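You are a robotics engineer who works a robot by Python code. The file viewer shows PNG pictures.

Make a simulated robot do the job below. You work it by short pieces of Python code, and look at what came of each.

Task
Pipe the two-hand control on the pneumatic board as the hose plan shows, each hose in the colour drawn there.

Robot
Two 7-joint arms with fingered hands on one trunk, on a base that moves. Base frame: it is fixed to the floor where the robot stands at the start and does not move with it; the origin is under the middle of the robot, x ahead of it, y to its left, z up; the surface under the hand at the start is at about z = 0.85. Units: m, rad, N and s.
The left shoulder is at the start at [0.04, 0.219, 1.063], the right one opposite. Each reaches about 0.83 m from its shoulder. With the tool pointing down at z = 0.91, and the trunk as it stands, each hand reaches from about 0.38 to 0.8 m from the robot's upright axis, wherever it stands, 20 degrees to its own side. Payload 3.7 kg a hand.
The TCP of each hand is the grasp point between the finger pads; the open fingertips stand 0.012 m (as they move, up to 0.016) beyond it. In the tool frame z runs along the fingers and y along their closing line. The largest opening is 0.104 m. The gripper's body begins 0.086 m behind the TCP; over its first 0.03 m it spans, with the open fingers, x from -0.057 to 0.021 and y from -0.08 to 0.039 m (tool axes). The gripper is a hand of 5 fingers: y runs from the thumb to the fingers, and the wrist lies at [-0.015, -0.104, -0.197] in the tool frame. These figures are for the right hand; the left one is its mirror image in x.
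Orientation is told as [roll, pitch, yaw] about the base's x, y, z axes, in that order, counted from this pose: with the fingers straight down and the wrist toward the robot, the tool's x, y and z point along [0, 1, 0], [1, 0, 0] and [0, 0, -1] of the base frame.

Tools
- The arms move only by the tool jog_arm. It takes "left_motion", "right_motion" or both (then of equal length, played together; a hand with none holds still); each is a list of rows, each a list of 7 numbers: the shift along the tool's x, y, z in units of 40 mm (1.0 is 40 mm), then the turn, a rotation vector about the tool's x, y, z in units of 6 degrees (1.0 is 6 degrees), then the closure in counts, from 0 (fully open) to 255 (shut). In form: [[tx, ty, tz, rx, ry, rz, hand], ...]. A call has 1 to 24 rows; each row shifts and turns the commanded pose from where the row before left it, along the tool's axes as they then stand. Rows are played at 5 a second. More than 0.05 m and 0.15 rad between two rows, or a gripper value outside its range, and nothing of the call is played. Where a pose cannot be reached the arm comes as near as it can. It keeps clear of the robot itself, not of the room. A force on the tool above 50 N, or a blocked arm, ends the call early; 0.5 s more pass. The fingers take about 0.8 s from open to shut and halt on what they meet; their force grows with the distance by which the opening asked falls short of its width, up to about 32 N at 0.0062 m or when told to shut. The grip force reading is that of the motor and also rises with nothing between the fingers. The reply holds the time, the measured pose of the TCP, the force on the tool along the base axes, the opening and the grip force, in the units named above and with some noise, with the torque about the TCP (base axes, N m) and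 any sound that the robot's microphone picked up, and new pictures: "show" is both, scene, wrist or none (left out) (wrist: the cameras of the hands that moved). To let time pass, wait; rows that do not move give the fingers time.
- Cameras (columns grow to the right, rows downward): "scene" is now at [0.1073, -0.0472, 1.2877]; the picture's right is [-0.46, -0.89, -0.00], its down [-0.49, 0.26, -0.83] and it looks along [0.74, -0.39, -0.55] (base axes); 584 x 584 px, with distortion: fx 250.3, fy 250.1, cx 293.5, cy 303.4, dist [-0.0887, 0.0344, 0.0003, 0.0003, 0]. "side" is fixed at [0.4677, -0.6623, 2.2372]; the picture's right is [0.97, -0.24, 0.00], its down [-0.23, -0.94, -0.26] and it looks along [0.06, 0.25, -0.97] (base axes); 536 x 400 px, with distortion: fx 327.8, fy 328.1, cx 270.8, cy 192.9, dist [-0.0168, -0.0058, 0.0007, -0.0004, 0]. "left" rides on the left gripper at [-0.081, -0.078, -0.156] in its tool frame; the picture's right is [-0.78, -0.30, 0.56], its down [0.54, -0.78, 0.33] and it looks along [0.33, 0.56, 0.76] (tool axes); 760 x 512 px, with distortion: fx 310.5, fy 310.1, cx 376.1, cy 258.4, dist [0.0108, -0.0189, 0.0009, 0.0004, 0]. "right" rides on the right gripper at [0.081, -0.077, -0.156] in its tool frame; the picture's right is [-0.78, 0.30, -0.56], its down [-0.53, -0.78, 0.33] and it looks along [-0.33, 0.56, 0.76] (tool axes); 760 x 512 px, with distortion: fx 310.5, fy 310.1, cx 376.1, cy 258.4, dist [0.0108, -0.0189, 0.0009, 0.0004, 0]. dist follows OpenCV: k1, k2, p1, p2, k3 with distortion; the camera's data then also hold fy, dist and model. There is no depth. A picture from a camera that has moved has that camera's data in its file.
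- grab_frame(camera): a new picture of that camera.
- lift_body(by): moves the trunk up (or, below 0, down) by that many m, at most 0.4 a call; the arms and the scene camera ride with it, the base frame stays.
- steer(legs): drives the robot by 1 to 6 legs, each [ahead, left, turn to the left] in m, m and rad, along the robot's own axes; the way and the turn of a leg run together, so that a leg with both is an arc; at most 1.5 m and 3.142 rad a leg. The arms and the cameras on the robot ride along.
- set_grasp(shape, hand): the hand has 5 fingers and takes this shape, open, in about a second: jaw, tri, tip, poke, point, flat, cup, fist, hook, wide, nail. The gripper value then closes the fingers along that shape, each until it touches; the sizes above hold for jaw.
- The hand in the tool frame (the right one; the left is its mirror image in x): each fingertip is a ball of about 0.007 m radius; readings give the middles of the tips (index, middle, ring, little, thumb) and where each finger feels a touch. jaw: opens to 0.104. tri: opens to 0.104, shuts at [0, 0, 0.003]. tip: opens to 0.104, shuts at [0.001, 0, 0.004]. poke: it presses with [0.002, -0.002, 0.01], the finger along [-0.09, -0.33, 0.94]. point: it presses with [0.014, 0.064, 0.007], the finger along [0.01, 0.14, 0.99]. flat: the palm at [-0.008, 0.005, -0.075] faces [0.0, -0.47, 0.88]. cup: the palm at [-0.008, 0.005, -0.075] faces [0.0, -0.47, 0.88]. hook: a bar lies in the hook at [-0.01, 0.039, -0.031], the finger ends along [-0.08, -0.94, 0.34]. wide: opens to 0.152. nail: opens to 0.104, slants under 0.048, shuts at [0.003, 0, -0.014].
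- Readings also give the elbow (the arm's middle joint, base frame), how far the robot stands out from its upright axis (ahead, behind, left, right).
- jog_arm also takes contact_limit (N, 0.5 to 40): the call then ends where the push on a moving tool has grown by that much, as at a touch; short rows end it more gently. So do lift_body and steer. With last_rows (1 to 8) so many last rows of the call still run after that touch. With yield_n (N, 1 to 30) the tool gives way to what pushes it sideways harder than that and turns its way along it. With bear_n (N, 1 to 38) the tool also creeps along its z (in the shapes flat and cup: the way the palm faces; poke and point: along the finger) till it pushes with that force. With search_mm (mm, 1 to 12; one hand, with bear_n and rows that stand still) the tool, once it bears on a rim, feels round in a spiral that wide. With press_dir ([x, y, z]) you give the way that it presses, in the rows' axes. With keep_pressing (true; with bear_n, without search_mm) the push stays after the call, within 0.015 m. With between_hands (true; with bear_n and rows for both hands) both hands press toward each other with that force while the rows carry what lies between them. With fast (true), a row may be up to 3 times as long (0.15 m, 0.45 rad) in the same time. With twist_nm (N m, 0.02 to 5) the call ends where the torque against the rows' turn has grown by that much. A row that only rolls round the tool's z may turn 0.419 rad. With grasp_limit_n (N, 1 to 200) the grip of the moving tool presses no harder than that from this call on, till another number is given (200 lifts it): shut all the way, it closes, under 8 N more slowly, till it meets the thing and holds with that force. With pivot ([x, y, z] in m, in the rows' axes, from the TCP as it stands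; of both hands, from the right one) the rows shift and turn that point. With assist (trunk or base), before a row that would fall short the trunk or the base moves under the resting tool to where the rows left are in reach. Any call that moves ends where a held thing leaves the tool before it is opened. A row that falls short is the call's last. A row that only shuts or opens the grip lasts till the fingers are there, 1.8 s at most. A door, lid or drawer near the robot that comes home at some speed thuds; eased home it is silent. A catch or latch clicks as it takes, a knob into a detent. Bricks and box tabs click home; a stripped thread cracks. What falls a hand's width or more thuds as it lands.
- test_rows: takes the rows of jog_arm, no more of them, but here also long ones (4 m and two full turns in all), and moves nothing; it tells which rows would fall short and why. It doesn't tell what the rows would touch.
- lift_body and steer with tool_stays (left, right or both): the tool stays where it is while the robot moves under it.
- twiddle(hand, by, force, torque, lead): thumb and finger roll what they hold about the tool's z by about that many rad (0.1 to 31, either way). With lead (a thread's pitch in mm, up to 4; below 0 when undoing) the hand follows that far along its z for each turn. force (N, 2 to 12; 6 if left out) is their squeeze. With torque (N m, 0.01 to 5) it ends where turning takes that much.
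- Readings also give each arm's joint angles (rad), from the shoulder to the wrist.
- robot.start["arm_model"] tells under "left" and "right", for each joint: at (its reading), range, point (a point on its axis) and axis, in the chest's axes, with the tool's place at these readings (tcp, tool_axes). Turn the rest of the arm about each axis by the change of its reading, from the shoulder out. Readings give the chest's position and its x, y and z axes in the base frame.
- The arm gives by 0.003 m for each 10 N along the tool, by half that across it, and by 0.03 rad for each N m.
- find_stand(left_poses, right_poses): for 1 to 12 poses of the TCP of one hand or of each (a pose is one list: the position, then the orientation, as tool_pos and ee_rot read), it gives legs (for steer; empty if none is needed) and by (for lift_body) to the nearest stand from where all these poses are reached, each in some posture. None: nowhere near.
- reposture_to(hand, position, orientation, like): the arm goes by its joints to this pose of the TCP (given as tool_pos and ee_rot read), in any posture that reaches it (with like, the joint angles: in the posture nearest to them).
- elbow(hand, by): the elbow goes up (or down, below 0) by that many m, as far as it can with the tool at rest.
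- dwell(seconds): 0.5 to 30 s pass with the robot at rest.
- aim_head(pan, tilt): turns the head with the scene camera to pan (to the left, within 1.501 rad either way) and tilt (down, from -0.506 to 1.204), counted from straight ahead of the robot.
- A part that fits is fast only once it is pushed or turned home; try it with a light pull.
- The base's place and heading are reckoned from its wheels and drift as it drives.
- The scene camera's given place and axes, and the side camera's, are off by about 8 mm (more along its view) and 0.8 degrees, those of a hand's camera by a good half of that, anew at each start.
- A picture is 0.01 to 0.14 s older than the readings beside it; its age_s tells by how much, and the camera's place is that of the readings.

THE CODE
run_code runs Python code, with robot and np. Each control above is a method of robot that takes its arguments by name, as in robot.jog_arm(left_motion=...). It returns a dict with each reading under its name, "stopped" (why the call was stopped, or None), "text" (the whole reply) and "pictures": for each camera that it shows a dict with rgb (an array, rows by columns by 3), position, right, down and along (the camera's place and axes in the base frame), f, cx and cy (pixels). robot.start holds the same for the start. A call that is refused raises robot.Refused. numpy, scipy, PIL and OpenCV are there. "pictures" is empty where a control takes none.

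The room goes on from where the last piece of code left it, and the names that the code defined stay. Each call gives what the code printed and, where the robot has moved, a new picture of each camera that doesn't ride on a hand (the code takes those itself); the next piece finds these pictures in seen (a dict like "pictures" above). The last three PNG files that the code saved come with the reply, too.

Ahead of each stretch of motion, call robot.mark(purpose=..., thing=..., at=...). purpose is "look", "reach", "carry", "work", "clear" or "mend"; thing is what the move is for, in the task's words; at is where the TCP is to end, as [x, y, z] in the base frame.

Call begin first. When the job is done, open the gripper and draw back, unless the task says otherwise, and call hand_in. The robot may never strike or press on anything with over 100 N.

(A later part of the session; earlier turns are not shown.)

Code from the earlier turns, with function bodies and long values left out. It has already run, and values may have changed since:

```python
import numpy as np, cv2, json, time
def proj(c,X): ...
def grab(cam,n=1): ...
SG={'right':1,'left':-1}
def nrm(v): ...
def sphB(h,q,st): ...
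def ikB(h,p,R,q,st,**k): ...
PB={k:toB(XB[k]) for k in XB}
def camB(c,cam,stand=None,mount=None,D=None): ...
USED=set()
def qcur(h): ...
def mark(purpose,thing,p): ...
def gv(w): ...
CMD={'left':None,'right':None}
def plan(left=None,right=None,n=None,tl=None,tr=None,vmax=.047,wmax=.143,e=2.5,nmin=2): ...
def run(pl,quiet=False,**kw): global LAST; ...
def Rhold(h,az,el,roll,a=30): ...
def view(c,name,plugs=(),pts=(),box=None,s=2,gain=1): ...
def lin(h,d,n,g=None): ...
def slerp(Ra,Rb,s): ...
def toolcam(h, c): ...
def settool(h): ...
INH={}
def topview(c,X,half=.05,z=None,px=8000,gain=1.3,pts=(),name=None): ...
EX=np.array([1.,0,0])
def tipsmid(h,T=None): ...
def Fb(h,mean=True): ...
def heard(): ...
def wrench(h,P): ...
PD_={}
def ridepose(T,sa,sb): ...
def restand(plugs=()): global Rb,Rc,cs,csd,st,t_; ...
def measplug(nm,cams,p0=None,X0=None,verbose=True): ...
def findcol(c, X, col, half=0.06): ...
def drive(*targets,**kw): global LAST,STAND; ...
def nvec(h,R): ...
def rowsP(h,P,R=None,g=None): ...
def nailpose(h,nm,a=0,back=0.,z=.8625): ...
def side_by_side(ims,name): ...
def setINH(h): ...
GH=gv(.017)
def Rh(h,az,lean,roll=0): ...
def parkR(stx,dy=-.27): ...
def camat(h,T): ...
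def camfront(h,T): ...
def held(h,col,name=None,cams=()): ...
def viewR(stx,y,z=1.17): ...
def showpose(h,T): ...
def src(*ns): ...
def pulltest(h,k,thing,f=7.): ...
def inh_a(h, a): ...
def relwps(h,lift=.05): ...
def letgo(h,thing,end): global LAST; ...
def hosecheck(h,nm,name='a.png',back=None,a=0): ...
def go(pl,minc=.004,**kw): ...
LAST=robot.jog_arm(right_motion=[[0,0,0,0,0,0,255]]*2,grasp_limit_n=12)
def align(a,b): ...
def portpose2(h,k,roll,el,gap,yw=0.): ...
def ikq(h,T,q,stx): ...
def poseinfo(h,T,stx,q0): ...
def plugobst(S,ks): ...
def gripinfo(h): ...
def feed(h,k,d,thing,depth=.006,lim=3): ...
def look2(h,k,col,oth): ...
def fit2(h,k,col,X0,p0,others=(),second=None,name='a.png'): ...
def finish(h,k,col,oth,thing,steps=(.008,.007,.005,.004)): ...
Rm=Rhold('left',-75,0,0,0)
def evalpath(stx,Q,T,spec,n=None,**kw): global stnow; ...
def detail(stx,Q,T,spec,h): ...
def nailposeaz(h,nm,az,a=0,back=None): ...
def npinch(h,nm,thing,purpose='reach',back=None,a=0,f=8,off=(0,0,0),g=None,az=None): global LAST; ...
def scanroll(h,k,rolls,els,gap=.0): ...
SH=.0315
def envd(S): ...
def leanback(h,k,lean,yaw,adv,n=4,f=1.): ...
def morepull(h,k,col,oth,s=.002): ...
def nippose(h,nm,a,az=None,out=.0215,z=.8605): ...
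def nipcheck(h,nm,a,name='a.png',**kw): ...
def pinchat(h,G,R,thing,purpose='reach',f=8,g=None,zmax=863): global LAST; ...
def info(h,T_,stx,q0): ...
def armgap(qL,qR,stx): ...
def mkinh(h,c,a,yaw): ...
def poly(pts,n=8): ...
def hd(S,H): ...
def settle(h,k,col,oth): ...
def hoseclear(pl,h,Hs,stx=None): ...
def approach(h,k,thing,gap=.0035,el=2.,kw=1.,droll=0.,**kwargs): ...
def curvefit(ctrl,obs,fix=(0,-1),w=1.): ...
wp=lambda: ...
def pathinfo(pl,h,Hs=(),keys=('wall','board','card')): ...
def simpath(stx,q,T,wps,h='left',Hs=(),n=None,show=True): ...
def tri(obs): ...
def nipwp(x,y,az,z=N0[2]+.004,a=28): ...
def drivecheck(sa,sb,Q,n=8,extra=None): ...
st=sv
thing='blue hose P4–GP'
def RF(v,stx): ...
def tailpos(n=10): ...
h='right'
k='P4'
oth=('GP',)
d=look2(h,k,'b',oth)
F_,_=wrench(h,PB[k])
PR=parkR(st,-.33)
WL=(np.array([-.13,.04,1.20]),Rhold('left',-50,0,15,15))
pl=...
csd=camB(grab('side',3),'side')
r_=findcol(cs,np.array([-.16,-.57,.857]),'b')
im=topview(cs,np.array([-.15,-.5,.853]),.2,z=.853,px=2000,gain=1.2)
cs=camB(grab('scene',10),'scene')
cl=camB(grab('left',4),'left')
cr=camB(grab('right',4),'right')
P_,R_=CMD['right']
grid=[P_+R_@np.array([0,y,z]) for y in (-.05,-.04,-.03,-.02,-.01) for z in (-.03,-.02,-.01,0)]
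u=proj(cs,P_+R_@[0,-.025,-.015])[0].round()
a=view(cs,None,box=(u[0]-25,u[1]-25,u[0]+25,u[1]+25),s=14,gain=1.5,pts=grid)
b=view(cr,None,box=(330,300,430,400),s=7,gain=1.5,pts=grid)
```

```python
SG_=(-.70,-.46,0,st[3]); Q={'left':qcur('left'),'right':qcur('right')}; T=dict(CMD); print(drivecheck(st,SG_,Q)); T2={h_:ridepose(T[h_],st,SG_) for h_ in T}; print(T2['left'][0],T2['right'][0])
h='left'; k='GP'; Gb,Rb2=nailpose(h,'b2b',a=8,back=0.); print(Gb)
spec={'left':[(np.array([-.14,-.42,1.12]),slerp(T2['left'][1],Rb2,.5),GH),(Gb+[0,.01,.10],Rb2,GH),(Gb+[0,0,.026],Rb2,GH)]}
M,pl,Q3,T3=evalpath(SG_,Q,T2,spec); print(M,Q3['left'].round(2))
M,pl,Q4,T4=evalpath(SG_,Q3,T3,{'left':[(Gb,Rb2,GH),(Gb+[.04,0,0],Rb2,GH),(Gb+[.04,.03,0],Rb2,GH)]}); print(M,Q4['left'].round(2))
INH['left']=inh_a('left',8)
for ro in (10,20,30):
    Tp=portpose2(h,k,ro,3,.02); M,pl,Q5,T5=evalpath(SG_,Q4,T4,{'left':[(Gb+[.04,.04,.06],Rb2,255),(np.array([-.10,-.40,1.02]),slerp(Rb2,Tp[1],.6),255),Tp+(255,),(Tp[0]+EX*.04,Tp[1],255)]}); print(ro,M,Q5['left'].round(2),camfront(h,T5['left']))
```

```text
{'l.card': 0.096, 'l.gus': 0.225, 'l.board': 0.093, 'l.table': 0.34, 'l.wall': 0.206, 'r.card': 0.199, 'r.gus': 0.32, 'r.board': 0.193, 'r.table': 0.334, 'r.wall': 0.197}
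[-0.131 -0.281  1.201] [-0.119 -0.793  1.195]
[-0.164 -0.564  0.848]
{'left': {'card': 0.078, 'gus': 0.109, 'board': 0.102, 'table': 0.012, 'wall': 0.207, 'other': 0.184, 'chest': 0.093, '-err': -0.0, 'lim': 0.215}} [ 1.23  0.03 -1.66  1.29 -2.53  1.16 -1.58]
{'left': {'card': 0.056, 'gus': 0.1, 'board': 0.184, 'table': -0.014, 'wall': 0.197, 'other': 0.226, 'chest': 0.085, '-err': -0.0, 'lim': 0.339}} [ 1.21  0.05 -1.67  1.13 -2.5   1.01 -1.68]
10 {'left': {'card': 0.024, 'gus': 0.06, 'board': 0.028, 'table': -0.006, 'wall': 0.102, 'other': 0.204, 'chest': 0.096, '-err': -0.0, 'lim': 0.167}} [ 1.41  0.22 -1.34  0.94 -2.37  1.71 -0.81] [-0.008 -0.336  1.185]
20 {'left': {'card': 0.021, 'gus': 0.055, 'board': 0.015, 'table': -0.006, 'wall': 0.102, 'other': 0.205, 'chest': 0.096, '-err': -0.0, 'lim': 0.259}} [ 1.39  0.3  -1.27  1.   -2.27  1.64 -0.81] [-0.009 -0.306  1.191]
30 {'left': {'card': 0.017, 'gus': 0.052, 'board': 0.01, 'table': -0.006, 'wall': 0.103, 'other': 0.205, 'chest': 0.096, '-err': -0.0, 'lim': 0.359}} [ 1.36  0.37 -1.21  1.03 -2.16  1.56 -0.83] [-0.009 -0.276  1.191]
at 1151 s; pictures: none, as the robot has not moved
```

```python
mark('reach',thing+', other end',T2['left'][0]); drive(SG_[:3]); restand(); settool('left'); settool('right'); measplug('b2b',[cs,csd])
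Gb,Rb2=nailpose(h,'b2b',a=8,back=0.); mark('reach',thing+', other end',Gb+[0,0,.026])
go(plan(left=[(np.array([-.14,-.42,1.12]),slerp(CMD['left'][1],Rb2,.5),GH),(Gb+[0,.01,.10],Rb2,GH),(Gb+[0,0,.026],Rb2,GH)],n=16),quiet=True); hosecheck(h,'b2b',a=8,back=0.)
cl=camB(grab('left',3),'left'); topview(cl,np.array([-.16,-.55,0]),.07,px=5000,name='b.png')
```

```text
stand [-0.698 -0.464 -0.018  1.232] None []
  stand fit n 19 shift [-3.1  4.2  2.2] rms 0.16
  st [-0.7   -0.461 -0.016  1.232]
b2b [-164.1 -564.9  857. ] az -92.3 moved 0.7
rows 16
left card 0.073 gus 0.105 board 0.098 table 0.012 wall 0.203 other 0.195 chest 0.098 -err -0.000 lim 0.217
b2b [-165.  -568.6  857. ] az -92.1 moved 3.8
  to go [  0.3  -4.3 -27.5] turn 0.5
at 1157 s; pictures: scene, side, a.png, b.png
```

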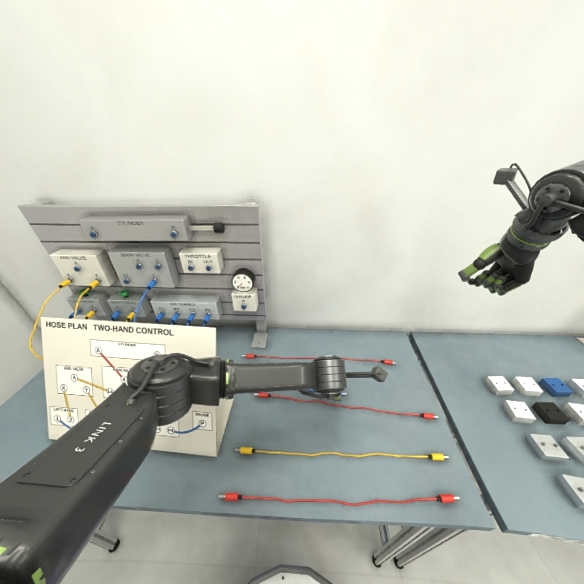

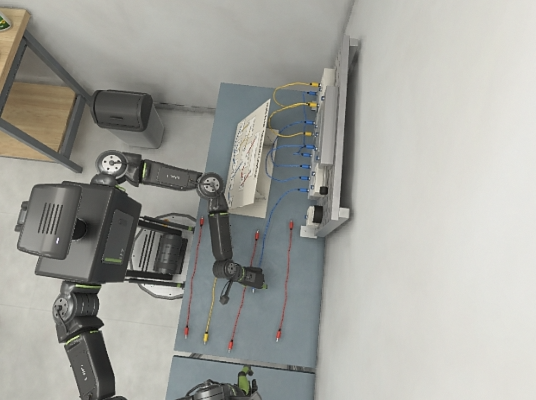

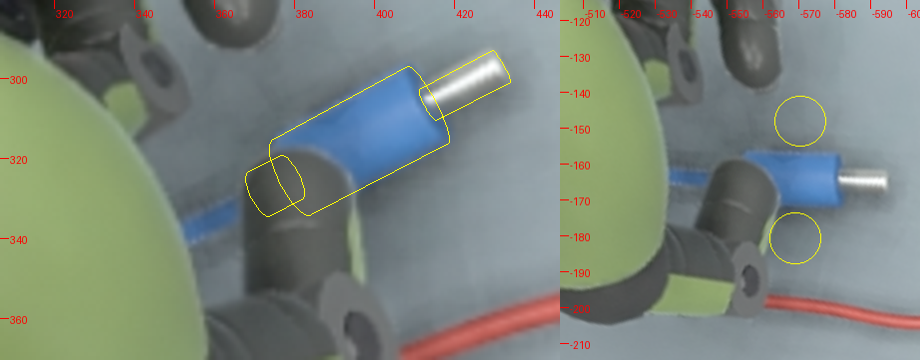

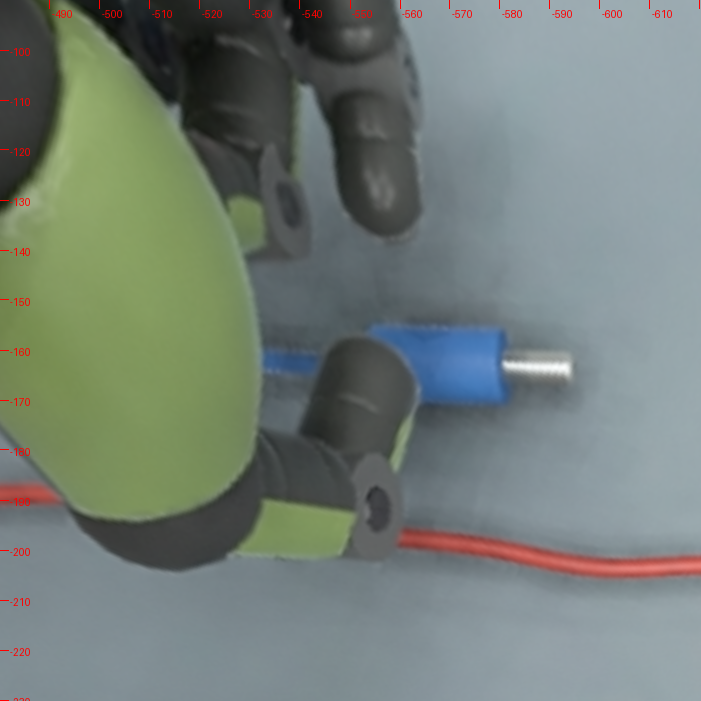

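```python
Gb,Rb2=nailpose(h,'b2b',a=8,back=0.,z=.865); mark('work',thing+', slide its end clear of the red hose',Gb+[.042,0,0])
pl=plan(left=[(Gb+[0,0,.006],Rb2,GH),(Gb,Rb2,GH)],n=4); go(pl,quiet=True); print((CMD[h][0]+np.array(LAST['left_fingertips'])[[0,4]]@Rb2.T)[:,2],Fb(h))
Rb3=Rh(h,-86,8); go(plan(left=[(Gb+[.042,.001,0],Rb3,GH),(Gb+[.041,.006,.012],Rb3,GH),(Gb+[.038,.032,.018],Rb3,GH)],n=10,tl=[.6,.78,1]),quiet=True); print(Fb(h))
PB['b2b']=PB['b2b']+[.039,0,0]; PD_['b2b']=nrm([.1,-1,0]); hosecheck(h,'b2b',a=8); cl=camB(grab('left',3),'left'); topview(cl,np.array([-.14,-.55,0]),.08,px=4500,name='b.png')
```

```text
rows 4
left card 0.069 gus 0.096 board 0.233 table -0.012 wall 0.238 other 0.228 chest 0.094 -err -0.000 lim 0.314
[0.864 0.866] [ 0.4 -0.2 -0.7]
rows 10
left card 0.059 gus 0.097 board 0.190 table -0.012 wall 0.197 other 0.212 chest 0.084 -err -0.000 lim 0.320
[ 0.8 -0.  -0.5]
b2b [-134.5 -563.6  856.9] az -78.8 moved 9.9
  to go [-12.1   2.7 -19.2] turn 7.2
at 1161 s; pictures: scene, side, a.png, b.png
```

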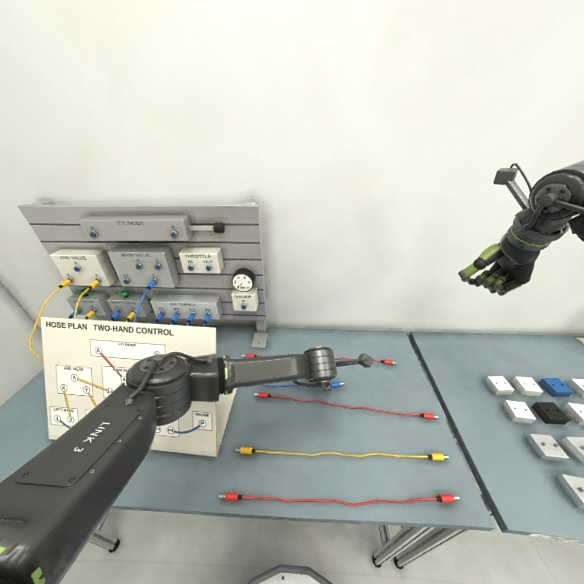

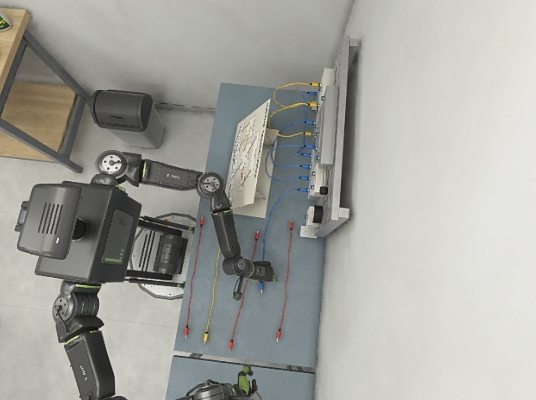

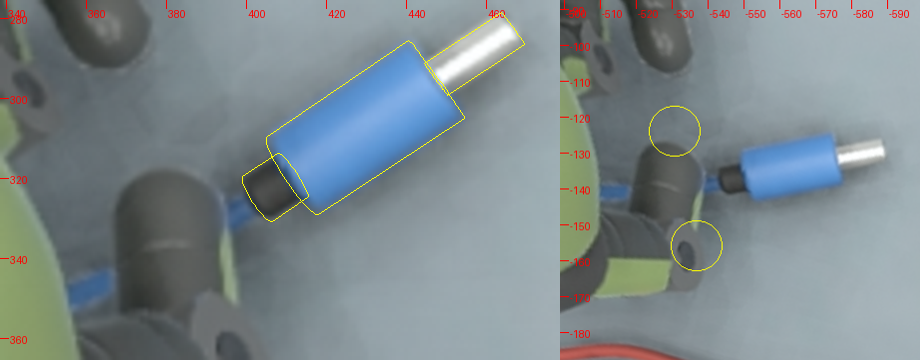

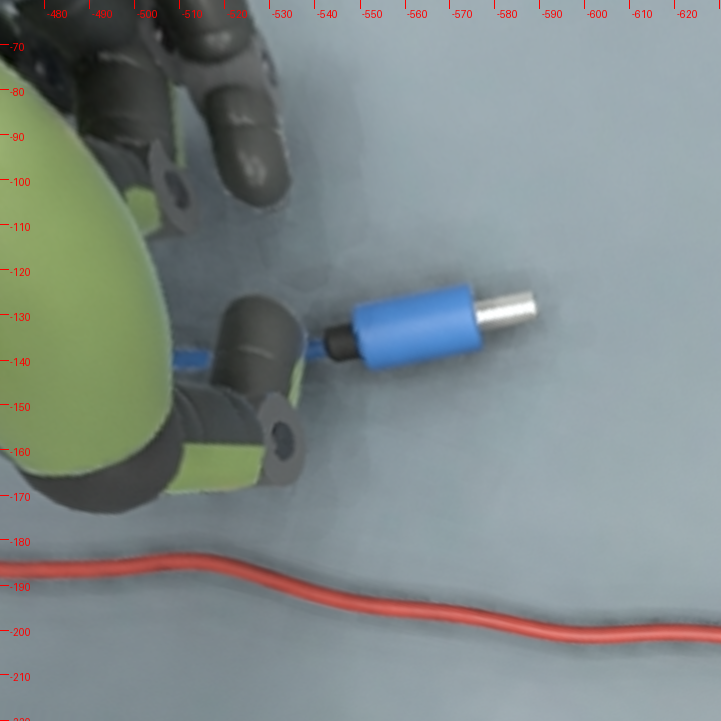

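```python
npinch(h,'b2b',thing,a=8,back=.032,az=-81,off=(.0015,0,0),g=gv(.015)); gripinfo(h); p,R=CMD[h]; mark('carry',thing,p+[0,.01,.05])
run(rowsP(h,[p+[0,0,.006],p+[0,.001,.014],p+[0,.003,.024],p+[0,.007,.036],p+[0,.014,.05]]),quiet=True); cr=camB(grab('right',4),'right'); held(h,'b','a.png'); gripinfo(h)
```

```text
down: [856.8 857.2] [-0.2  0.2  1.2] stopped  shut: [855.8 858.1] [0.2 0.3 2.5] gf 4.6
   sep 17.5 gf 4.6 touch [[-0.0032, 0.0044, -0.0065], None, None, None, [0.0006, -0.0107, -0.0086]]
  plug in tool [-30.4  -5.6  -3.6] a 12.3 yaw -7.8 boot end - pads [-6.9 -1.8  2. ] [107]
   sep 12.3 gf 3.5 touch None
at 1167 s; pictures: scene, side, a.png
```

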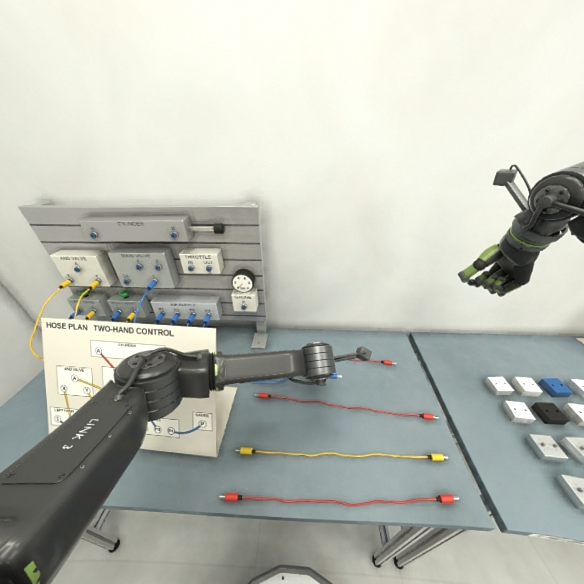

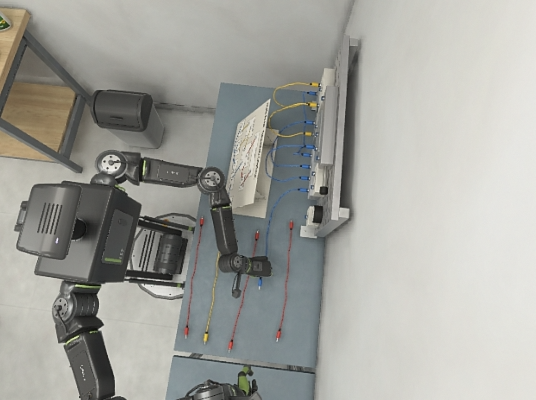

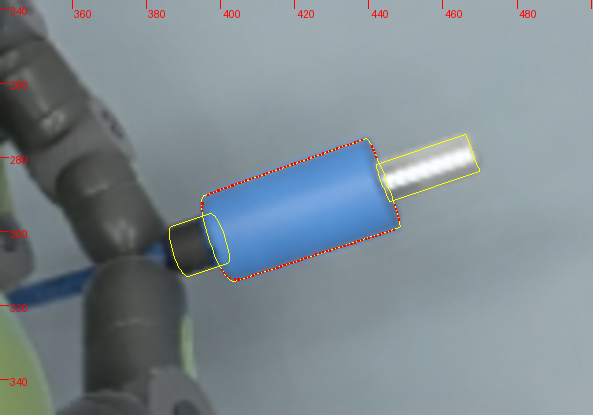

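```python
k='GP'; oth=('TO',); Tp=portpose2(h,k,22,3,.022); showpose(h,Tp); VR=viewR(st,-.56,1.15); c=camat('right',VR); print(proj(c,PB[k]))
pl=plan(left=[(np.array([-.115,-.44,.98]),slerp(CMD[h][1],Tp[1],.35),255),(np.array([-.095,-.35,1.015]),slerp(CMD[h][1],Tp[1],.8),255),Tp+(255,)],right=[VR+(GH,)],n=17); mark('carry',thing,Tp[0]); go(pl,quiet=True); gripinfo(h); d=settle(h,k,'b',oth)
```

```text
camera [-0.029 -0.294  1.188] at engagement x -0.002 plug dir [0.999 0.    0.052]
[[ 56.459 388.391]]
rows 17
left card 0.031 gus 0.060 board 0.026 table 0.036 wall 0.122 other 0.154 chest 0.109 -err -0.000 lim 0.170
right card 0.265 gus 0.360 board 0.242 table 0.283 wall 0.199 other 0.154 chest 0.148 -err -0.000 lim 0.443
   sep 12.3 gf 3.7 touch None
   2-view: tip->port [20.3 -0.1  1.7] dir [ 0.998 -0.052  0.034] edges [107, 59] tips-plug [-30.6   3.2  -1.3]
at 1172 s; pictures: scene, side, a.png
```

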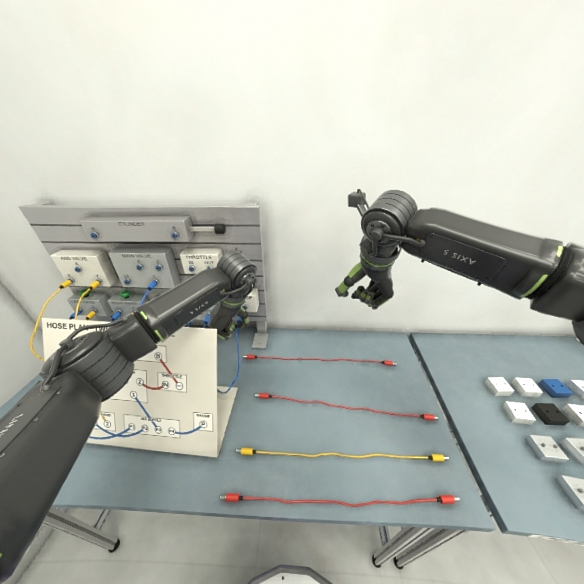

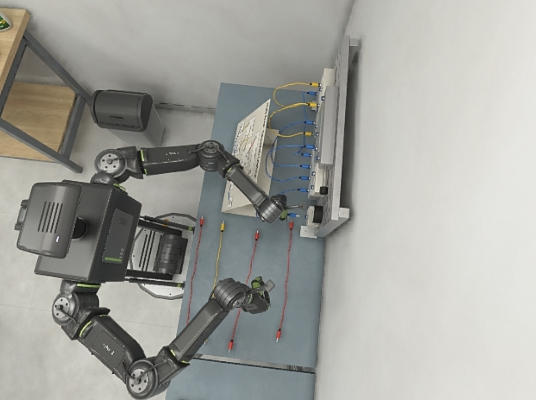

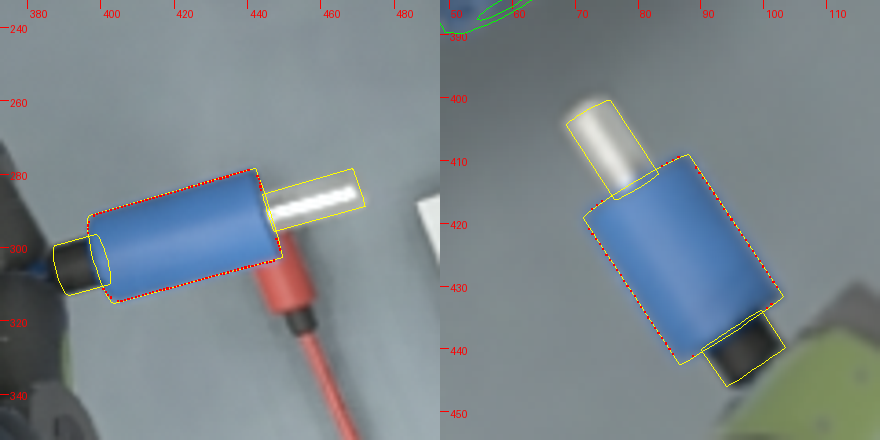

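```python
approach(h,k,thing,el=2.5,gap=.0045); d=settle(h,k,'b',oth); print(wrench(h,PB[k]))
if np.linalg.norm(d[1:])<.0022 and d[0]>.0025:
    feed(h,k,d,thing,depth=.0045); print(LAST['stopped'])
    if CMD[h] is None: settool(h)
    d=look2(h,k,'b',oth); print(camfront(h,CMD[h]))
```

```text
camera [-0.016 -0.292  1.188] at engagement x -0.006 plug dir [0.999 0.    0.044]
rows 3
left card 0.042 gus 0.061 board 0.016 table 0.138 wall 0.108 other 0.147 chest 0.136 -err -0.000 lim 0.190
   2-view: tip->port [ 3.8  1.8 -0. ] dir [1.    0.008 0.029] edges [106, 59] tips-plug [-30.6   1.3  -1.8]
(array([ 0.1, -0.3, -0.2]), array([-0.004, -0.036,  0.037]))
None
   2-view: tip->port [-2.4  0.1 -0.4] dir [1.    0.007 0.026] edges [108, 61] tips-plug [-29.5   1.9  -1.4]
   (array([-2.5, -0.2, -0.1]), array([-0.042, -0.035, -0.005]))
   sep 12.3 gf 6.0 touch [None, None, None, None, [-0.009, -0.0068, -0.0126]]
[-0.005 -0.292  1.188]
at 1175 s; pictures: scene, side, a.png
```

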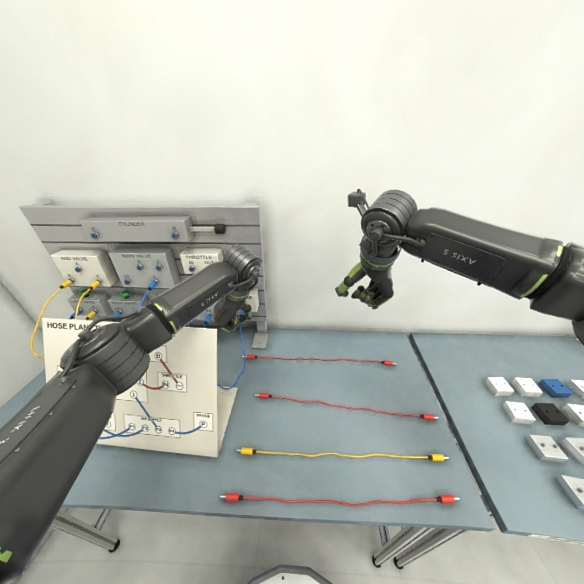

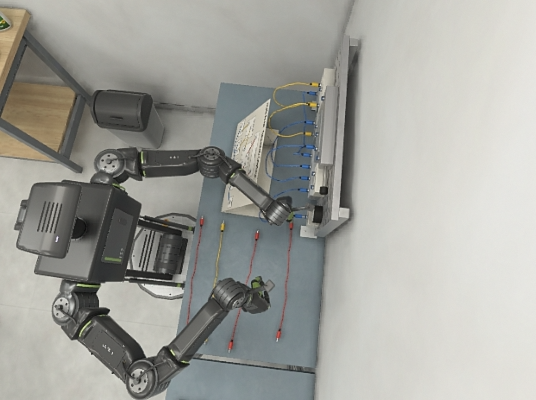

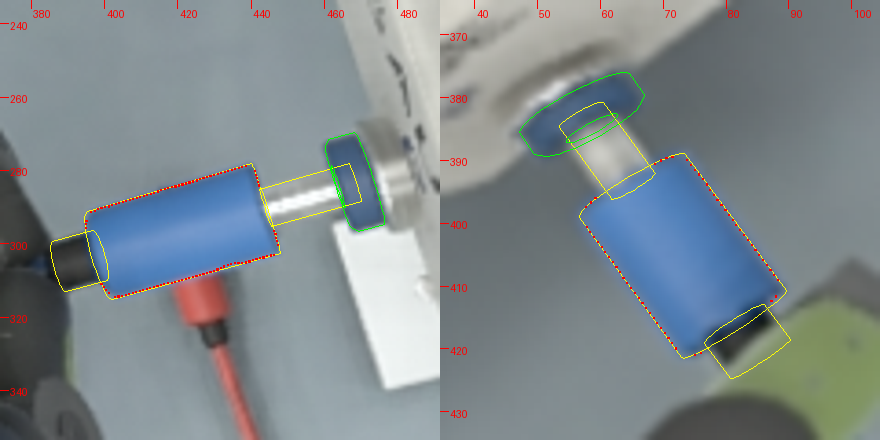

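```python
mark('work',thing+' into GP',CMD[h][0]+EX*.006); go(leanback(h,k,3.5,0,.006,f=.85),grasp_limit_n=24,quiet=True); print(LAST['stopped'],heard()); d=look2(h,k,'b',oth); print(camfront(h,CMD[h]))
def offax(h,k): T_=toolcam(h,grab(h)); return (tipsmid(h,T_)-PB[k])[1:]
print(offax(h,k)*1000)
```

```text
rows 4
left card 0.042 gus 0.077 board 0.010 table 0.139 wall 0.099 other 0.146 chest 0.133 -err -0.000 lim 0.234
None []
   2-view: tip->port [-6.7  0.1 -0.6] dir [ 1.    -0.003  0.022] edges [105, 61] tips-plug [-28.8   0.2  -1.6]
   (array([-4.3,  0.3,  0.1]), array([-0.003, -0.026,  0.015]))
   sep 10.8 gf 23.8 touch [None, None, None, None, [-0.0075, -0.0047, -0.0128]]
[-0.009 -0.291  1.191]
[ 0.124 -1.508]
at 1176 s; pictures: scene, side, a.png
```

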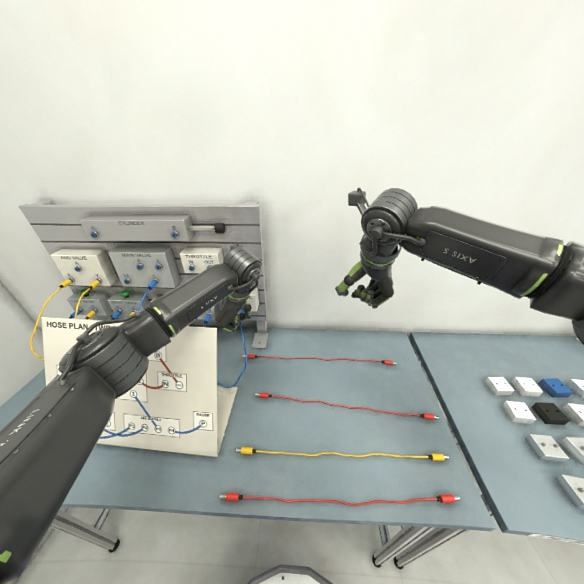

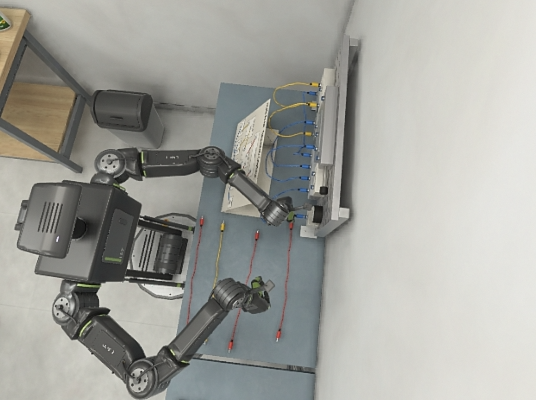

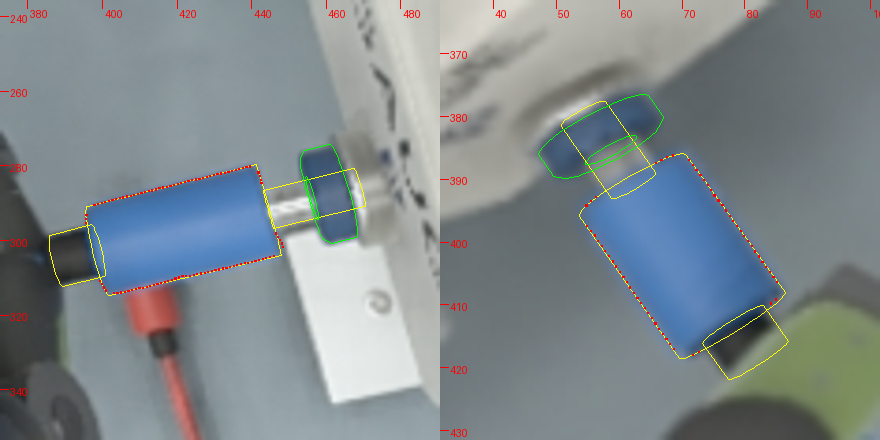

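```python
ok=finish(h,k,'b',oth,thing,steps=(.008,.005,.004)); print(ok,USED)
```

```text
step 0 [-0.3 -0.5] [-9.6 -0.  -0.2] [ 0.075 -0.042 -0.04 ] off 1.2/2.4 sep 10.8 w 0.1 gf 24.2 ['heard: snap']
   anchor: no port
   anchor: no port
   2-view: tip->port [-9.7 -0.8  0.5] dir [ 1.    -0.003  0.022] edges [104, 55] tips-plug [-26.    0.9   0.8]
   (array([-9.6, -0. , -0.2]), array([ 0.075, -0.042, -0.04 ]))
   sep 10.8 gf 24.2 touch [[-0.0068, -0.0015, -0.013], None, None, None, [-0.0084, -0.0063, -0.0133]]
True {'P4', 'R1', 'M1', 'AY', 'P2', 'L1', 'L2', 'P3', 'AX', 'P1', 'R2'}
at 1177 s; pictures: scene, side, a.png
```

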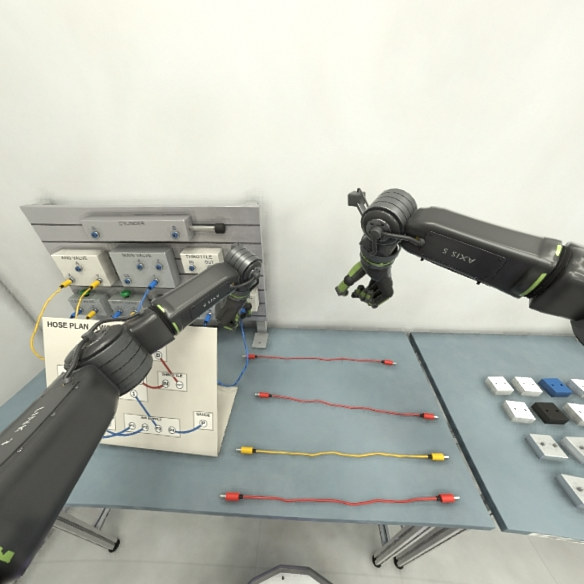

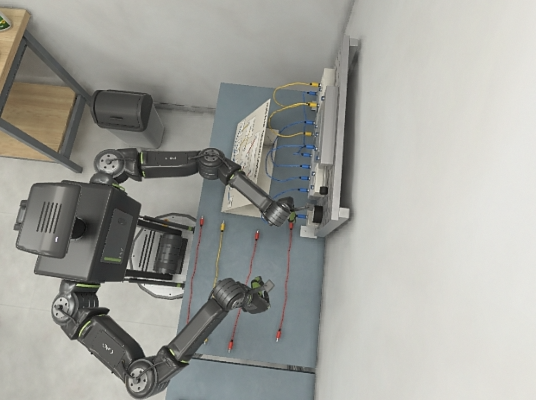

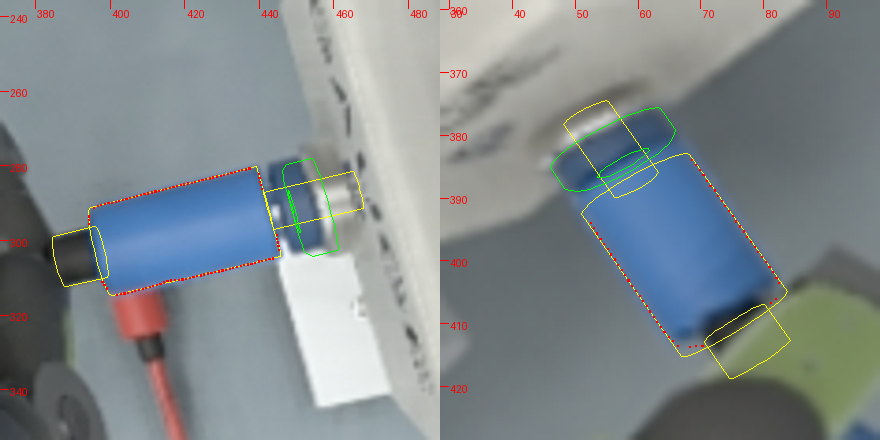

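```python
def portpic(h,k,r=(45,30),s=6,n=4,gain=1.4):
    c=camB(grab(h,n),h); u=proj(c,PB[k]-EX*.012)[0].round(); return view(c,None,box=(u[0]-r[0],u[1]-r[1],u[0]+r[0],u[1]+r[1]),s=s,gain=gain)
run(lin(h,[.0035,0,0],2),quiet=True); print(heard(),wrench(h,PB[k])); a=portpic(h,k)
pulltest(h,k,thing+' in '+k,f=7); b=portpic(h,k); F_,_=wrench(h,PB[k]); print(F_); gripinfo(h); side_by_side([a,b],'a.png')
```

```text
[] (array([-16.7,  -1.2,   0.2]), array([ 0.005, -0.071,  0.034]))
   pull [ 9.6 -0.9  0.7] []
[ 9.6 -0.9  0.7]
   sep 8.0 gf 24.0 touch None
at 1179 s; pictures: scene, side, a.png
```

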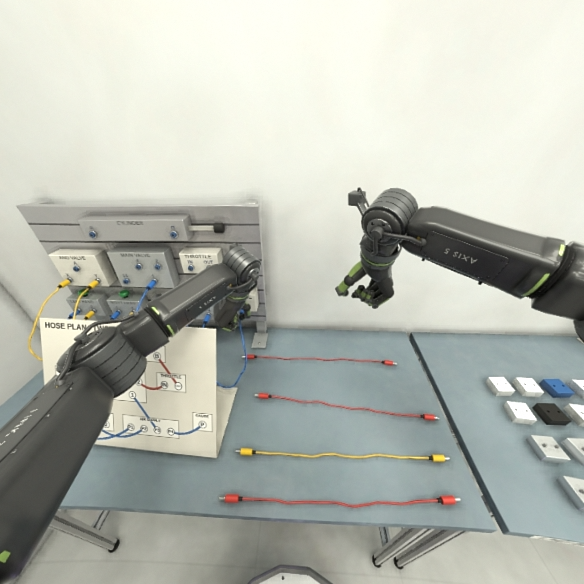

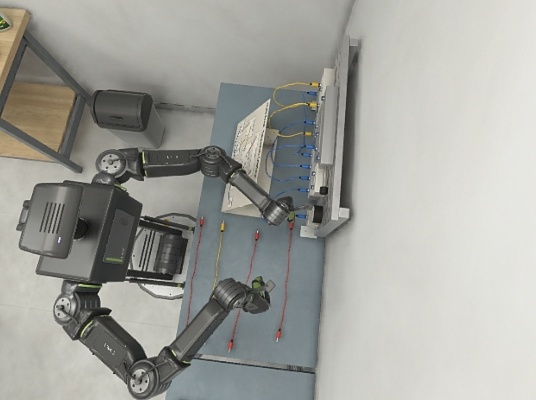

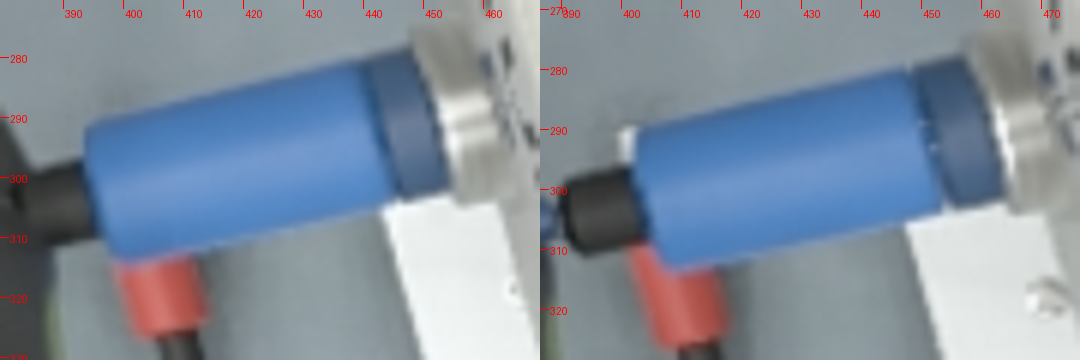

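```python
USED.add('GP'); sv=st; svI=dict(INH)
def ikbest(h,T,stx,q0=(1.7,.3,-1.55,1.1,-1.85,1.6,-.7)):
    q=np.array(q0)
    for _ in range(3): q,e=ikB(h,T[0],T[1],q,stx)
    return q,e
for h_,k_,offs in [('right','M14',(.05,.15)),('left','AA',(-.10,-.2)),('right','TI',(.08,.18)),('left','M2',(-.08,-.18)),('left','M4',(-.08,-.18)),('right','CA',(.03,.12)),('right','TO',(.08,.18)),('left','CB',(-.08,-.18))]:
    for off in offs:
        sx=(-.70,PB[k_][1]+off,0,sv[3]); out=[]
        for a in (11,17):
            INH[h_]=inh_a(h_,a-8+0) if False else mkinh(h_,[SG[h_]*31,-2,-3],a,0)
            for ro in (22,35,48):
                Tp=portpose2(h_,k_,ro,2,-.018); q,e=ikbest(h_,Tp,sx); d_=envd(sphB(h_,q,sx)); out.append('a%d r%d: e%.0f q6 %.2f q2 %.2f q4 %.2f b%.0f'%(a,ro,e*1000,q[5],q[1],q[3],d_['board']*1000))
        print(h_,k_,'stand y %.2f'%sx[1]); print('   ',' | '.join(out[:3])); print('   ',' | '.join(out[3:]))
INH.update(svI); print(INH)
```

```text
right M14 stand y 0.10
    a11 r22: e0 q6 1.66 q2 -0.09 q4 0.51 b-9 | a11 r35: e0 q6 1.57 q2 0.08 q4 0.70 b-11 | a11 r48: e0 q6 1.47 q2 0.21 q4 0.81 b-19
    a17 r22: e0 q6 1.62 q2 0.01 q4 0.73 b2 | a17 r35: e0 q6 1.52 q2 0.15 q4 0.87 b1 | a17 r48: e0 q6 1.41 q2 0.26 q4 0.96 b-1
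right M14 stand y 0.20
    a11 r22: e0 q6 1.65 q2 0.23 q4 0.81 b-9 | a11 r35: e0 q6 1.57 q2 0.33 q4 0.87 b-11 | a11 r48: e0 q6 1.49 q2 0.42 q4 0.89 b-19
    a17 r22: e0 q6 1.60 q2 0.29 q4 0.98 b2 | a17 r35: e0 q6 1.51 q2 0.39 q4 1.02 b1 | a17 r48: e0 q6 1.42 q2 0.48 q4 1.04 b-1
left AA stand y 0.09
    a11 r22: e0 q6 1.71 q2 0.05 q4 0.63 b23 | a11 r35: e0 q6 1.63 q2 0.18 q4 0.74 b21 | a11 r48: e0 q6 1.55 q2 0.29 q4 0.82 b13
    a17 r22: e0 q6 1.67 q2 0.13 q4 0.83 b23 | a17 r35: e0 q6 1.58 q2 0.25 q4 0.92 b20 | a17 r48: e0 q6 1.48 q2 0.35 q4 0.98 b13
left AA stand y -0.01
    a11 r22: e0 q6 1.69 q2 0.31 q4 0.81 b23 | a11 r35: e0 q6 1.63 q2 0.40 q4 0.83 b21 | a11 r48: e0 q6 1.57 q2 0.47 q4 0.83 b13
    a17 r22: e0 q6 1.64 q2 0.38 q4 0.98 b23 | a17 r35: e0 q6 1.57 q2 0.47 q4 1.00 b20 | a17 r48: e0 q6 1.49 q2 0.54 q4 1.00 b13
right TI stand y -0.08
    a11 r22: e0 q6 1.71 q2 -0.02 q4 0.53 b27 | a11 r35: e0 q6 1.64 q2 0.13 q4 0.69 b26 | a11 r48: e0 q6 1.55 q2 0.25 q4 0.78 b19
    a17 r22: e0 q6 1.68 q2 0.07 q4 0.76 b29 | a17 r35: e0 q6 1.59 q2 0.20 q4 0.87 b29 | a17 r48: e0 q6 1.49 q2 0.31 q4 0.95 b29
right TI stand y 0.02
    a11 r22: e0 q6 1.70 q2 0.26 q4 0.78 b27 | a11 r35: e0 q6 1.64 q2 0.36 q4 0.81 b26 | a11 r48: e0 q6 1.57 q2 0.44 q4 0.82 b19
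    a17 r22: e0 q6 1.66 q2 0.34 q4 0.95 b29 | a17 r35: e0 q6 1.58 q2 0.43 q4 0.98 b29 | a17 r48: e0 q6 1.50 q2 0.51 q4 0.99 b29
left M2 stand y -0.14
    a11 r22: e0 q6 1.72 q2 -0.04 q4 0.51 b19 | a11 r35: e0 q6 1.65 q2 0.11 q4 0.67 b19 | a11 r48: e0 q6 1.56 q2 0.24 q4 0.78 b18
    a17 r22: e0 q6 1.68 q2 0.06 q4 0.75 b17 | a17 r35: e0 q6 1.59 q2 0.19 q4 0.86 b18 | a17 r48: e0 q6 1.49 q2 0.30 q4 0.94 b17
left M2 stand y -0.24
    a11 r22: e0 q6 1.71 q2 0.25 q4 0.77 b19 | a11 r35: e0 q6 1.65 q2 0.35 q4 0.81 b19 | a11 r48: e0 q6 1.58 q2 0.43 q4 0.82 b18
    a17 r22: e0 q6 1.66 q2 0.33 q4 0.95 b17 | a17 r35: e0 q6 1.58 q2 0.42 q4 0.98 b18 | a17 r48: e0 q6 1.50 q2 0.50 q4 0.99 b17
left M4 stand y -0.09
    a11 r22: e0 q6 1.72 q2 -0.04 q4 0.51 b27 | a11 r35: e0 q6 1.65 q2 0.11 q4 0.67 b27 | a11 r48: e0 q6 1.56 q2 0.24 q4 0.78 b20
    a17 r22: e0 q6 1.68 q2 0.06 q4 0.75 b24 | a17 r35: e0 q6 1.59 q2 0.19 q4 0.86 b28 | a17 r48: e0 q6 1.49 q2 0.30 q4 0.95 b24
left M4 stand y -0.19
    a11 r22: e0 q6 1.71 q2 0.25 q4 0.77 b27 | a11 r35: e0 q6 1.65 q2 0.35 q4 0.81 b27 | a11 r48: e0 q6 1.58 q2 0.43 q4 0.82 b20
    a17 r22: e0 q6 1.66 q2 0.33 q4 0.95 b24 | a17 r35: e0 q6 1.58 q2 0.42 q4 0.98 b28 | a17 r48: e0 q6 1.50 q2 0.50 q4 0.99 b24
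right CA stand y 0.11
    a11 r22: e22 q6 1.78 q2 -0.24 q4 0.20 b44 | a11 r35: e11 q6 1.73 q2 -0.17 q4 0.20 b38 | a11 r48: e0 q6 1.68 q2 -0.09 q4 0.24 b31
    a17 r22: e8 q6 1.74 q2 -0.26 q4 0.20 b35 | a17 r35: e0 q6 1.69 q2 -0.10 q4 0.39 b30 | a17 r48: e0 q6 1.62 q2 0.07 q4 0.63 b30
right CA stand y 0.20
    a11 r22: e2 q6 1.79 q2 -0.14 q4 0.13 b32 | a11 r35: e0 q6 1.77 q2 0.06 q4 0.39 b31 | a11 r48: e0 q6 1.71 q2 0.20 q4 0.53 b31
    a17 r22: e0 q6 1.77 q2 0.07 q4 0.60 b30 | a17 r35: e0 q6 1.71 q2 0.19 q4 0.70 b30 | a17 r48: e0 q6 1.64 q2 0.30 q4 0.77 b30
right TO stand y -0.13
    a11 r22: e0 q6 1.71 q2 -0.02 q4 0.53 b27 | a11 r35: e0 q6 1.64 q2 0.13 q4 0.68 b25 | a11 r48: e0 q6 1.55 q2 0.24 q4 0.78 b19
    a17 r22: e0 q6 1.68 q2 0.07 q4 0.76 b29 | a17 r35: e0 q6 1.59 q2 0.20 q4 0.87 b29 | a17 r48: e0 q6 1.49 q2 0.31 q4 0.95 b29
right TO stand y -0.03
    a11 r22: e0 q6 1.70 q2 0.26 q4 0.78 b27 | a11 r35: e0 q6 1.64 q2 0.36 q4 0.81 b25 | a11 r48: e0 q6 1.57 q2 0.44 q4 0.82 b19
    a17 r22: e0 q6 1.66 q2 0.33 q4 0.95 b29 | a17 r35: e0 q6 1.58 q2 0.43 q4 0.98 b29 | a17 r48: e0 q6 1.50 q2 0.50 q4 0.99 b29
left CB stand y -0.21
    a11 r22: e11 q6 1.80 q2 -0.18 q4 0.20 b38 | a11 r35: e2 q6 1.75 q2 -0.14 q4 0.13 b32 | a11 r48: e0 q6 1.70 q2 0.09 q4 0.45 b30
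    a17 r22: e0 q6 1.76 q2 -0.10 q4 0.39 b30 | a17 r35: e0 q6 1.71 q2 0.07 q4 0.59 b30 | a17 r48: e0 q6 1.63 q2 0.20 q4 0.72 b29
left CB stand y -0.31
    a11 r22: e0 q6 1.80 q2 0.08 q4 0.40 b30 | a11 r35: e0 q6 1.77 q2 0.19 q4 0.47 b30 | a11 r48: e0 q6 1.73 q2 0.29 q4 0.52 b30
    a17 r22: e0 q6 1.77 q2 0.22 q4 0.71 b29 | a17 r35: e0 q6 1.72 q2 0.31 q4 0.75 b29 | a17 r48: e0 q6 1.65 q2 0.40 q4 0.78 b30
{'right': (array([ 0.033, -0.001, -0.003]), array([0.981, 0.043, 0.191])), 'left': (array([-0.032, -0.008, -0.003]), array([-0.954, -0.166,  0.25 ]))}
at 1179 s; pictures: none, as the robot has not moved
```

```python
cs=camB(grab('scene',4),'scene'); csd=camB(grab('side',3),'side')
for nm in ['y1a','y1b','r1a','r1b','r2a','r2b','r3a','r3b']: measplug(nm,[cs,csd])
def sim2(stx,Q,T,spec,n=None,tag=''):
    M,pl,Q2,T2=evalpath(stx,Q,T,spec,n=n); print(tag,'rows',len(list(pl.values())[0]['rows']))
    for h_ in M: print('   ',h_[0],' '.join('%s %.3f'%kv for kv in M[h_].items()),Q2[h_].round(2))
    return dict(Q,**Q2),T2
settool('left'); settool('right'); Q={'left':qcur('left'),'right':qcur('right')}; T=dict(CMD)
WL=(np.array([-.125,-.215,1.21]),Rhold('left',-45,0,18,18))
Q1,T1=sim2(st,Q,T,{'left':relwps('left',.05)+[WL+(GH,)]},tag='release')
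SY=(-.84,-.42,0,st[3]); print(drivecheck(st,SY,Q1)); T2={h_:ridepose(T1[h_],st,SY) for h_ in T1}
Ga,Ra=nailpose('right','y1a',a=14,back=SH); x0=Ga[0]
Q3,T3=sim2(SY,Q1,T2,{'right':[(Ga+[0,-.03,.12],slerp(T2['right'][1],Ra,.85),GH),(Ga,Ra,GH)]},tag='R pick')
HR=(np.array([x0+.01,-.335,1.13]),Rhold('right',65,0,20,17))
Q4,T4=sim2(SY,Q3,T3,{'right':[(Ga+[0,0,.06],Ra,255),HR+(255,)]},tag='R up')
Gb=np.array([x0,-.535,.848]); Rb2=Rh('left',-90,14); Rm_=slerp(T4['left'][1],Rb2,.6)
Q5,T5=sim2(SY,Q4,T4,{'left':[(np.array([x0-.12,-.20,1.12]),slerp(T4['left'][1],Rb2,.3),GH),(np.array([x0-.15,-.35,1.02]),Rm_,GH),(np.array([x0-.10,-.48,.94]),Rb2,GH),(Gb,Rb2,GH)]},tag='L pick'); print(Rm)
```

```text
y1a [-327.8 -342.4  857. ] az 89.9 moved 0.6
y1b [-328.3 -777.7  857.1] az -82.8 moved 5.1
r1a [-420.1 -330.   857. ] az 92.5 moved 0.6
r1b [-406.4 -766.   857. ] az -85.6 moved 4.8
r2a [-178.7 -362.2  857. ] az 86.3 moved 0.6
r2b [-226.6 -796.4  857. ] az -95.1 moved 5.5
r3a [ -39.2 -302.4  857. ] az 93.8 moved 4.3
r3b [ -44.9 -736.4  857. ] az -98.1 moved 0.3
release rows 13
    l card 0.046 gus 0.084 board -0.001 table 0.146 wall 0.101 other 0.150 chest 0.134 -err -0.000 lim 0.084 [ 1.63  0.73 -1.03  1.43 -1.95  1.85 -1.64]
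{'l.card': 0.084, 'l.gus': 0.225, 'l.board': 0.099, 'l.table': 0.341, 'l.wall': 0.204, 'r.card': 0.217, 'r.gus': 0.313, 'r.board': 0.241, 'r.table': 0.289, 'r.wall': 0.204}
R pick rows 13
    r card 0.082 gus 0.132 board 0.283 table -0.014 wall 0.342 other 0.192 chest 0.121 -err -0.000 lim 0.324 [ 1.39  0.22 -2.    1.55 -2.54  0.93 -1.21]
R up rows 9
    r card 0.081 gus 0.131 board 0.267 table -0.004 wall 0.381 other 0.097 chest 0.106 -err -0.000 lim 0.343 [ 1.85  0.12 -1.61  1.35 -1.64  1.41 -1.31]
L pick rows 20
    l card 0.112 gus 0.170 board 0.247 table -0.014 wall 0.360 other 0.068 chest 0.088 -err -0.000 lim 0.029 [ 1.1   0.07 -1.6   1.37 -2.67  1.12 -1.52]
[[-0.259  0.966  0.   ]
 [ 0.966  0.259  0.   ]
 [ 0.     0.    -1.   ]]
at 1179 s; pictures: none, as the robot has not moved
```

```python
p,R=CMD['left']; n_=nvec('left',R); WL=(np.array([-.13,-.215,1.21]),Rhold('left',-45,0,10,18))
rel=[(p+n_*.012-EX*.002,R,GH),(p+n_*.04-EX*.03,R,GH),WL+(GH,)]
Q1,T1=sim2(st,Q,T,{'left':rel},tag='release'); T2={h_:ridepose(T1[h_],st,SY) for h_ in T1}
Q3,T3=sim2(SY,Q1,T2,{'right':[(Ga+[0,-.03,.12],slerp(T2['right'][1],Ra,.85),GH),(Ga,Ra,GH)]},tag='R pick')
Q4,T4=sim2(SY,Q3,T3,{'right':[(Ga+[0,0,.06],Ra,255),HR+(255,)]},tag='R up')
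specL={'left':[(np.array([x0-.06,-.22,1.13]),Rh('left',-62,14),GH),(np.array([x0-.10,-.35,1.02]),Rh('left',-80,12),GH),(np.array([x0-.08,-.48,.94]),Rb2,GH),(Gb,Rb2,GH)]}
Q5,T5=sim2(SY,Q4,T4,specL,tag='L pick')
M,pl,_,_=evalpath(SY,Q4,T4,specL); q=Q4['left']; HH=poly([HR[0]+[0,0,.01],HR[0]+[-.02,-.05,-.02],[x0-.01,-.42,.95],[x0,-.47,.86],[x0,-.56,.857]])
for P_,R_ in zip(pl['left']['P'],pl['left']['R']):
    q,e=ikB('left',P_,R_,q,SY); S=sphB('left',q,SY); print(P_.round(3),q.round(2),'gap %.3f hose %.3f'%(armgap(q,Q4['right'],SY),hd(S,HH[:24])))
```

```text
release rows 13
    l card 0.017 gus 0.081 board 0.005 table 0.146 wall 0.104 other 0.150 chest 0.135 -err -0.000 lim 0.044 [ 1.63  0.77 -1.07  1.57 -2.03  1.83 -1.58]
R pick rows 13
    r card 0.082 gus 0.132 board 0.283 table -0.014 wall 0.342 other 0.187 chest 0.121 -err -0.000 lim 0.324 [ 1.39  0.22 -2.    1.55 -2.54  0.93 -1.21]
R up rows 9
    r card 0.081 gus 0.131 board 0.267 table -0.004 wall 0.381 other 0.072 chest 0.106 -err -0.000 lim 0.343 [ 1.85  0.12 -1.61  1.35 -1.64  1.41 -1.31]
L pick rows 16
    l card 0.114 gus 0.138 board 0.253 table -0.014 wall 0.366 other 0.031 chest 0.089 -err -0.000 lim 0.158 [ 1.08  0.07 -1.58  1.37 -2.68  1.13 -1.54]
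[-0.274 -0.165  1.21 ] [ 1.63  0.77 -1.07  1.57 -2.03  1.83 -1.58] gap 0.072 hose 0.166
[-0.285 -0.167  1.205] [ 1.62  0.79 -1.07  1.64 -2.03  1.83 -1.57] gap 0.062 hose 0.160
[-0.314 -0.175  1.189] [ 1.58  0.86 -1.06  1.82 -2.02  1.82 -1.54] gap 0.040 hose 0.146
[-0.352 -0.191  1.166] [ 1.52  0.92 -1.07  2.03 -2.02  1.81 -1.49] gap 0.042 hose 0.133
[-0.38  -0.21   1.142] [ 1.48  0.95 -1.09  2.19 -2.06  1.79 -1.46] gap 0.032 hose 0.127
[-0.397 -0.233  1.116] [ 1.43  0.93 -1.13  2.28 -2.12  1.76 -1.44] gap 0.031 hose 0.114
[-0.411 -0.263  1.088] [ 1.39  0.87 -1.19  2.34 -2.2   1.75 -1.41] gap 0.044 hose 0.094
[-0.422 -0.298  1.059] [ 1.34  0.78 -1.26  2.36 -2.28  1.74 -1.39] gap 0.058 hose 0.082
[-0.428 -0.335  1.031] [ 1.29  0.68 -1.33  2.33 -2.37  1.71 -1.38] gap 0.054 hose 0.072
[-0.428 -0.372  1.006] [ 1.26  0.59 -1.39  2.27 -2.44  1.66 -1.38] gap 0.066 hose 0.054
[-0.424 -0.413  0.984] [ 1.22  0.48 -1.44  2.17 -2.51  1.6  -1.4 ] gap 0.084 hose 0.042
[-0.417 -0.452  0.962] [ 1.2   0.37 -1.48  2.06 -2.57  1.54 -1.41] gap 0.104 hose 0.037
[-0.408 -0.482  0.938] [ 1.16  0.29 -1.52  1.94 -2.62  1.47 -1.43] gap 0.112 hose 0.030
[-0.39  -0.505  0.91 ] [ 1.13  0.22 -1.55  1.79 -2.66  1.38 -1.45] gap 0.108 hose 0.020
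[-0.361 -0.523  0.879] [ 1.11  0.15 -1.57  1.59 -2.68  1.26 -1.49] gap 0.102 hose 0.014
[-0.337 -0.533  0.856] [ 1.09  0.09 -1.57  1.43 -2.68  1.16 -1.53] gap 0.102 hose 0.010
[-0.329 -0.535  0.848] [ 1.08  0.07 -1.58  1.37 -2.68  1.13 -1.54] gap 0.102 hose 0.009
at 1179 s; pictures: none, as the robot has not moved
```

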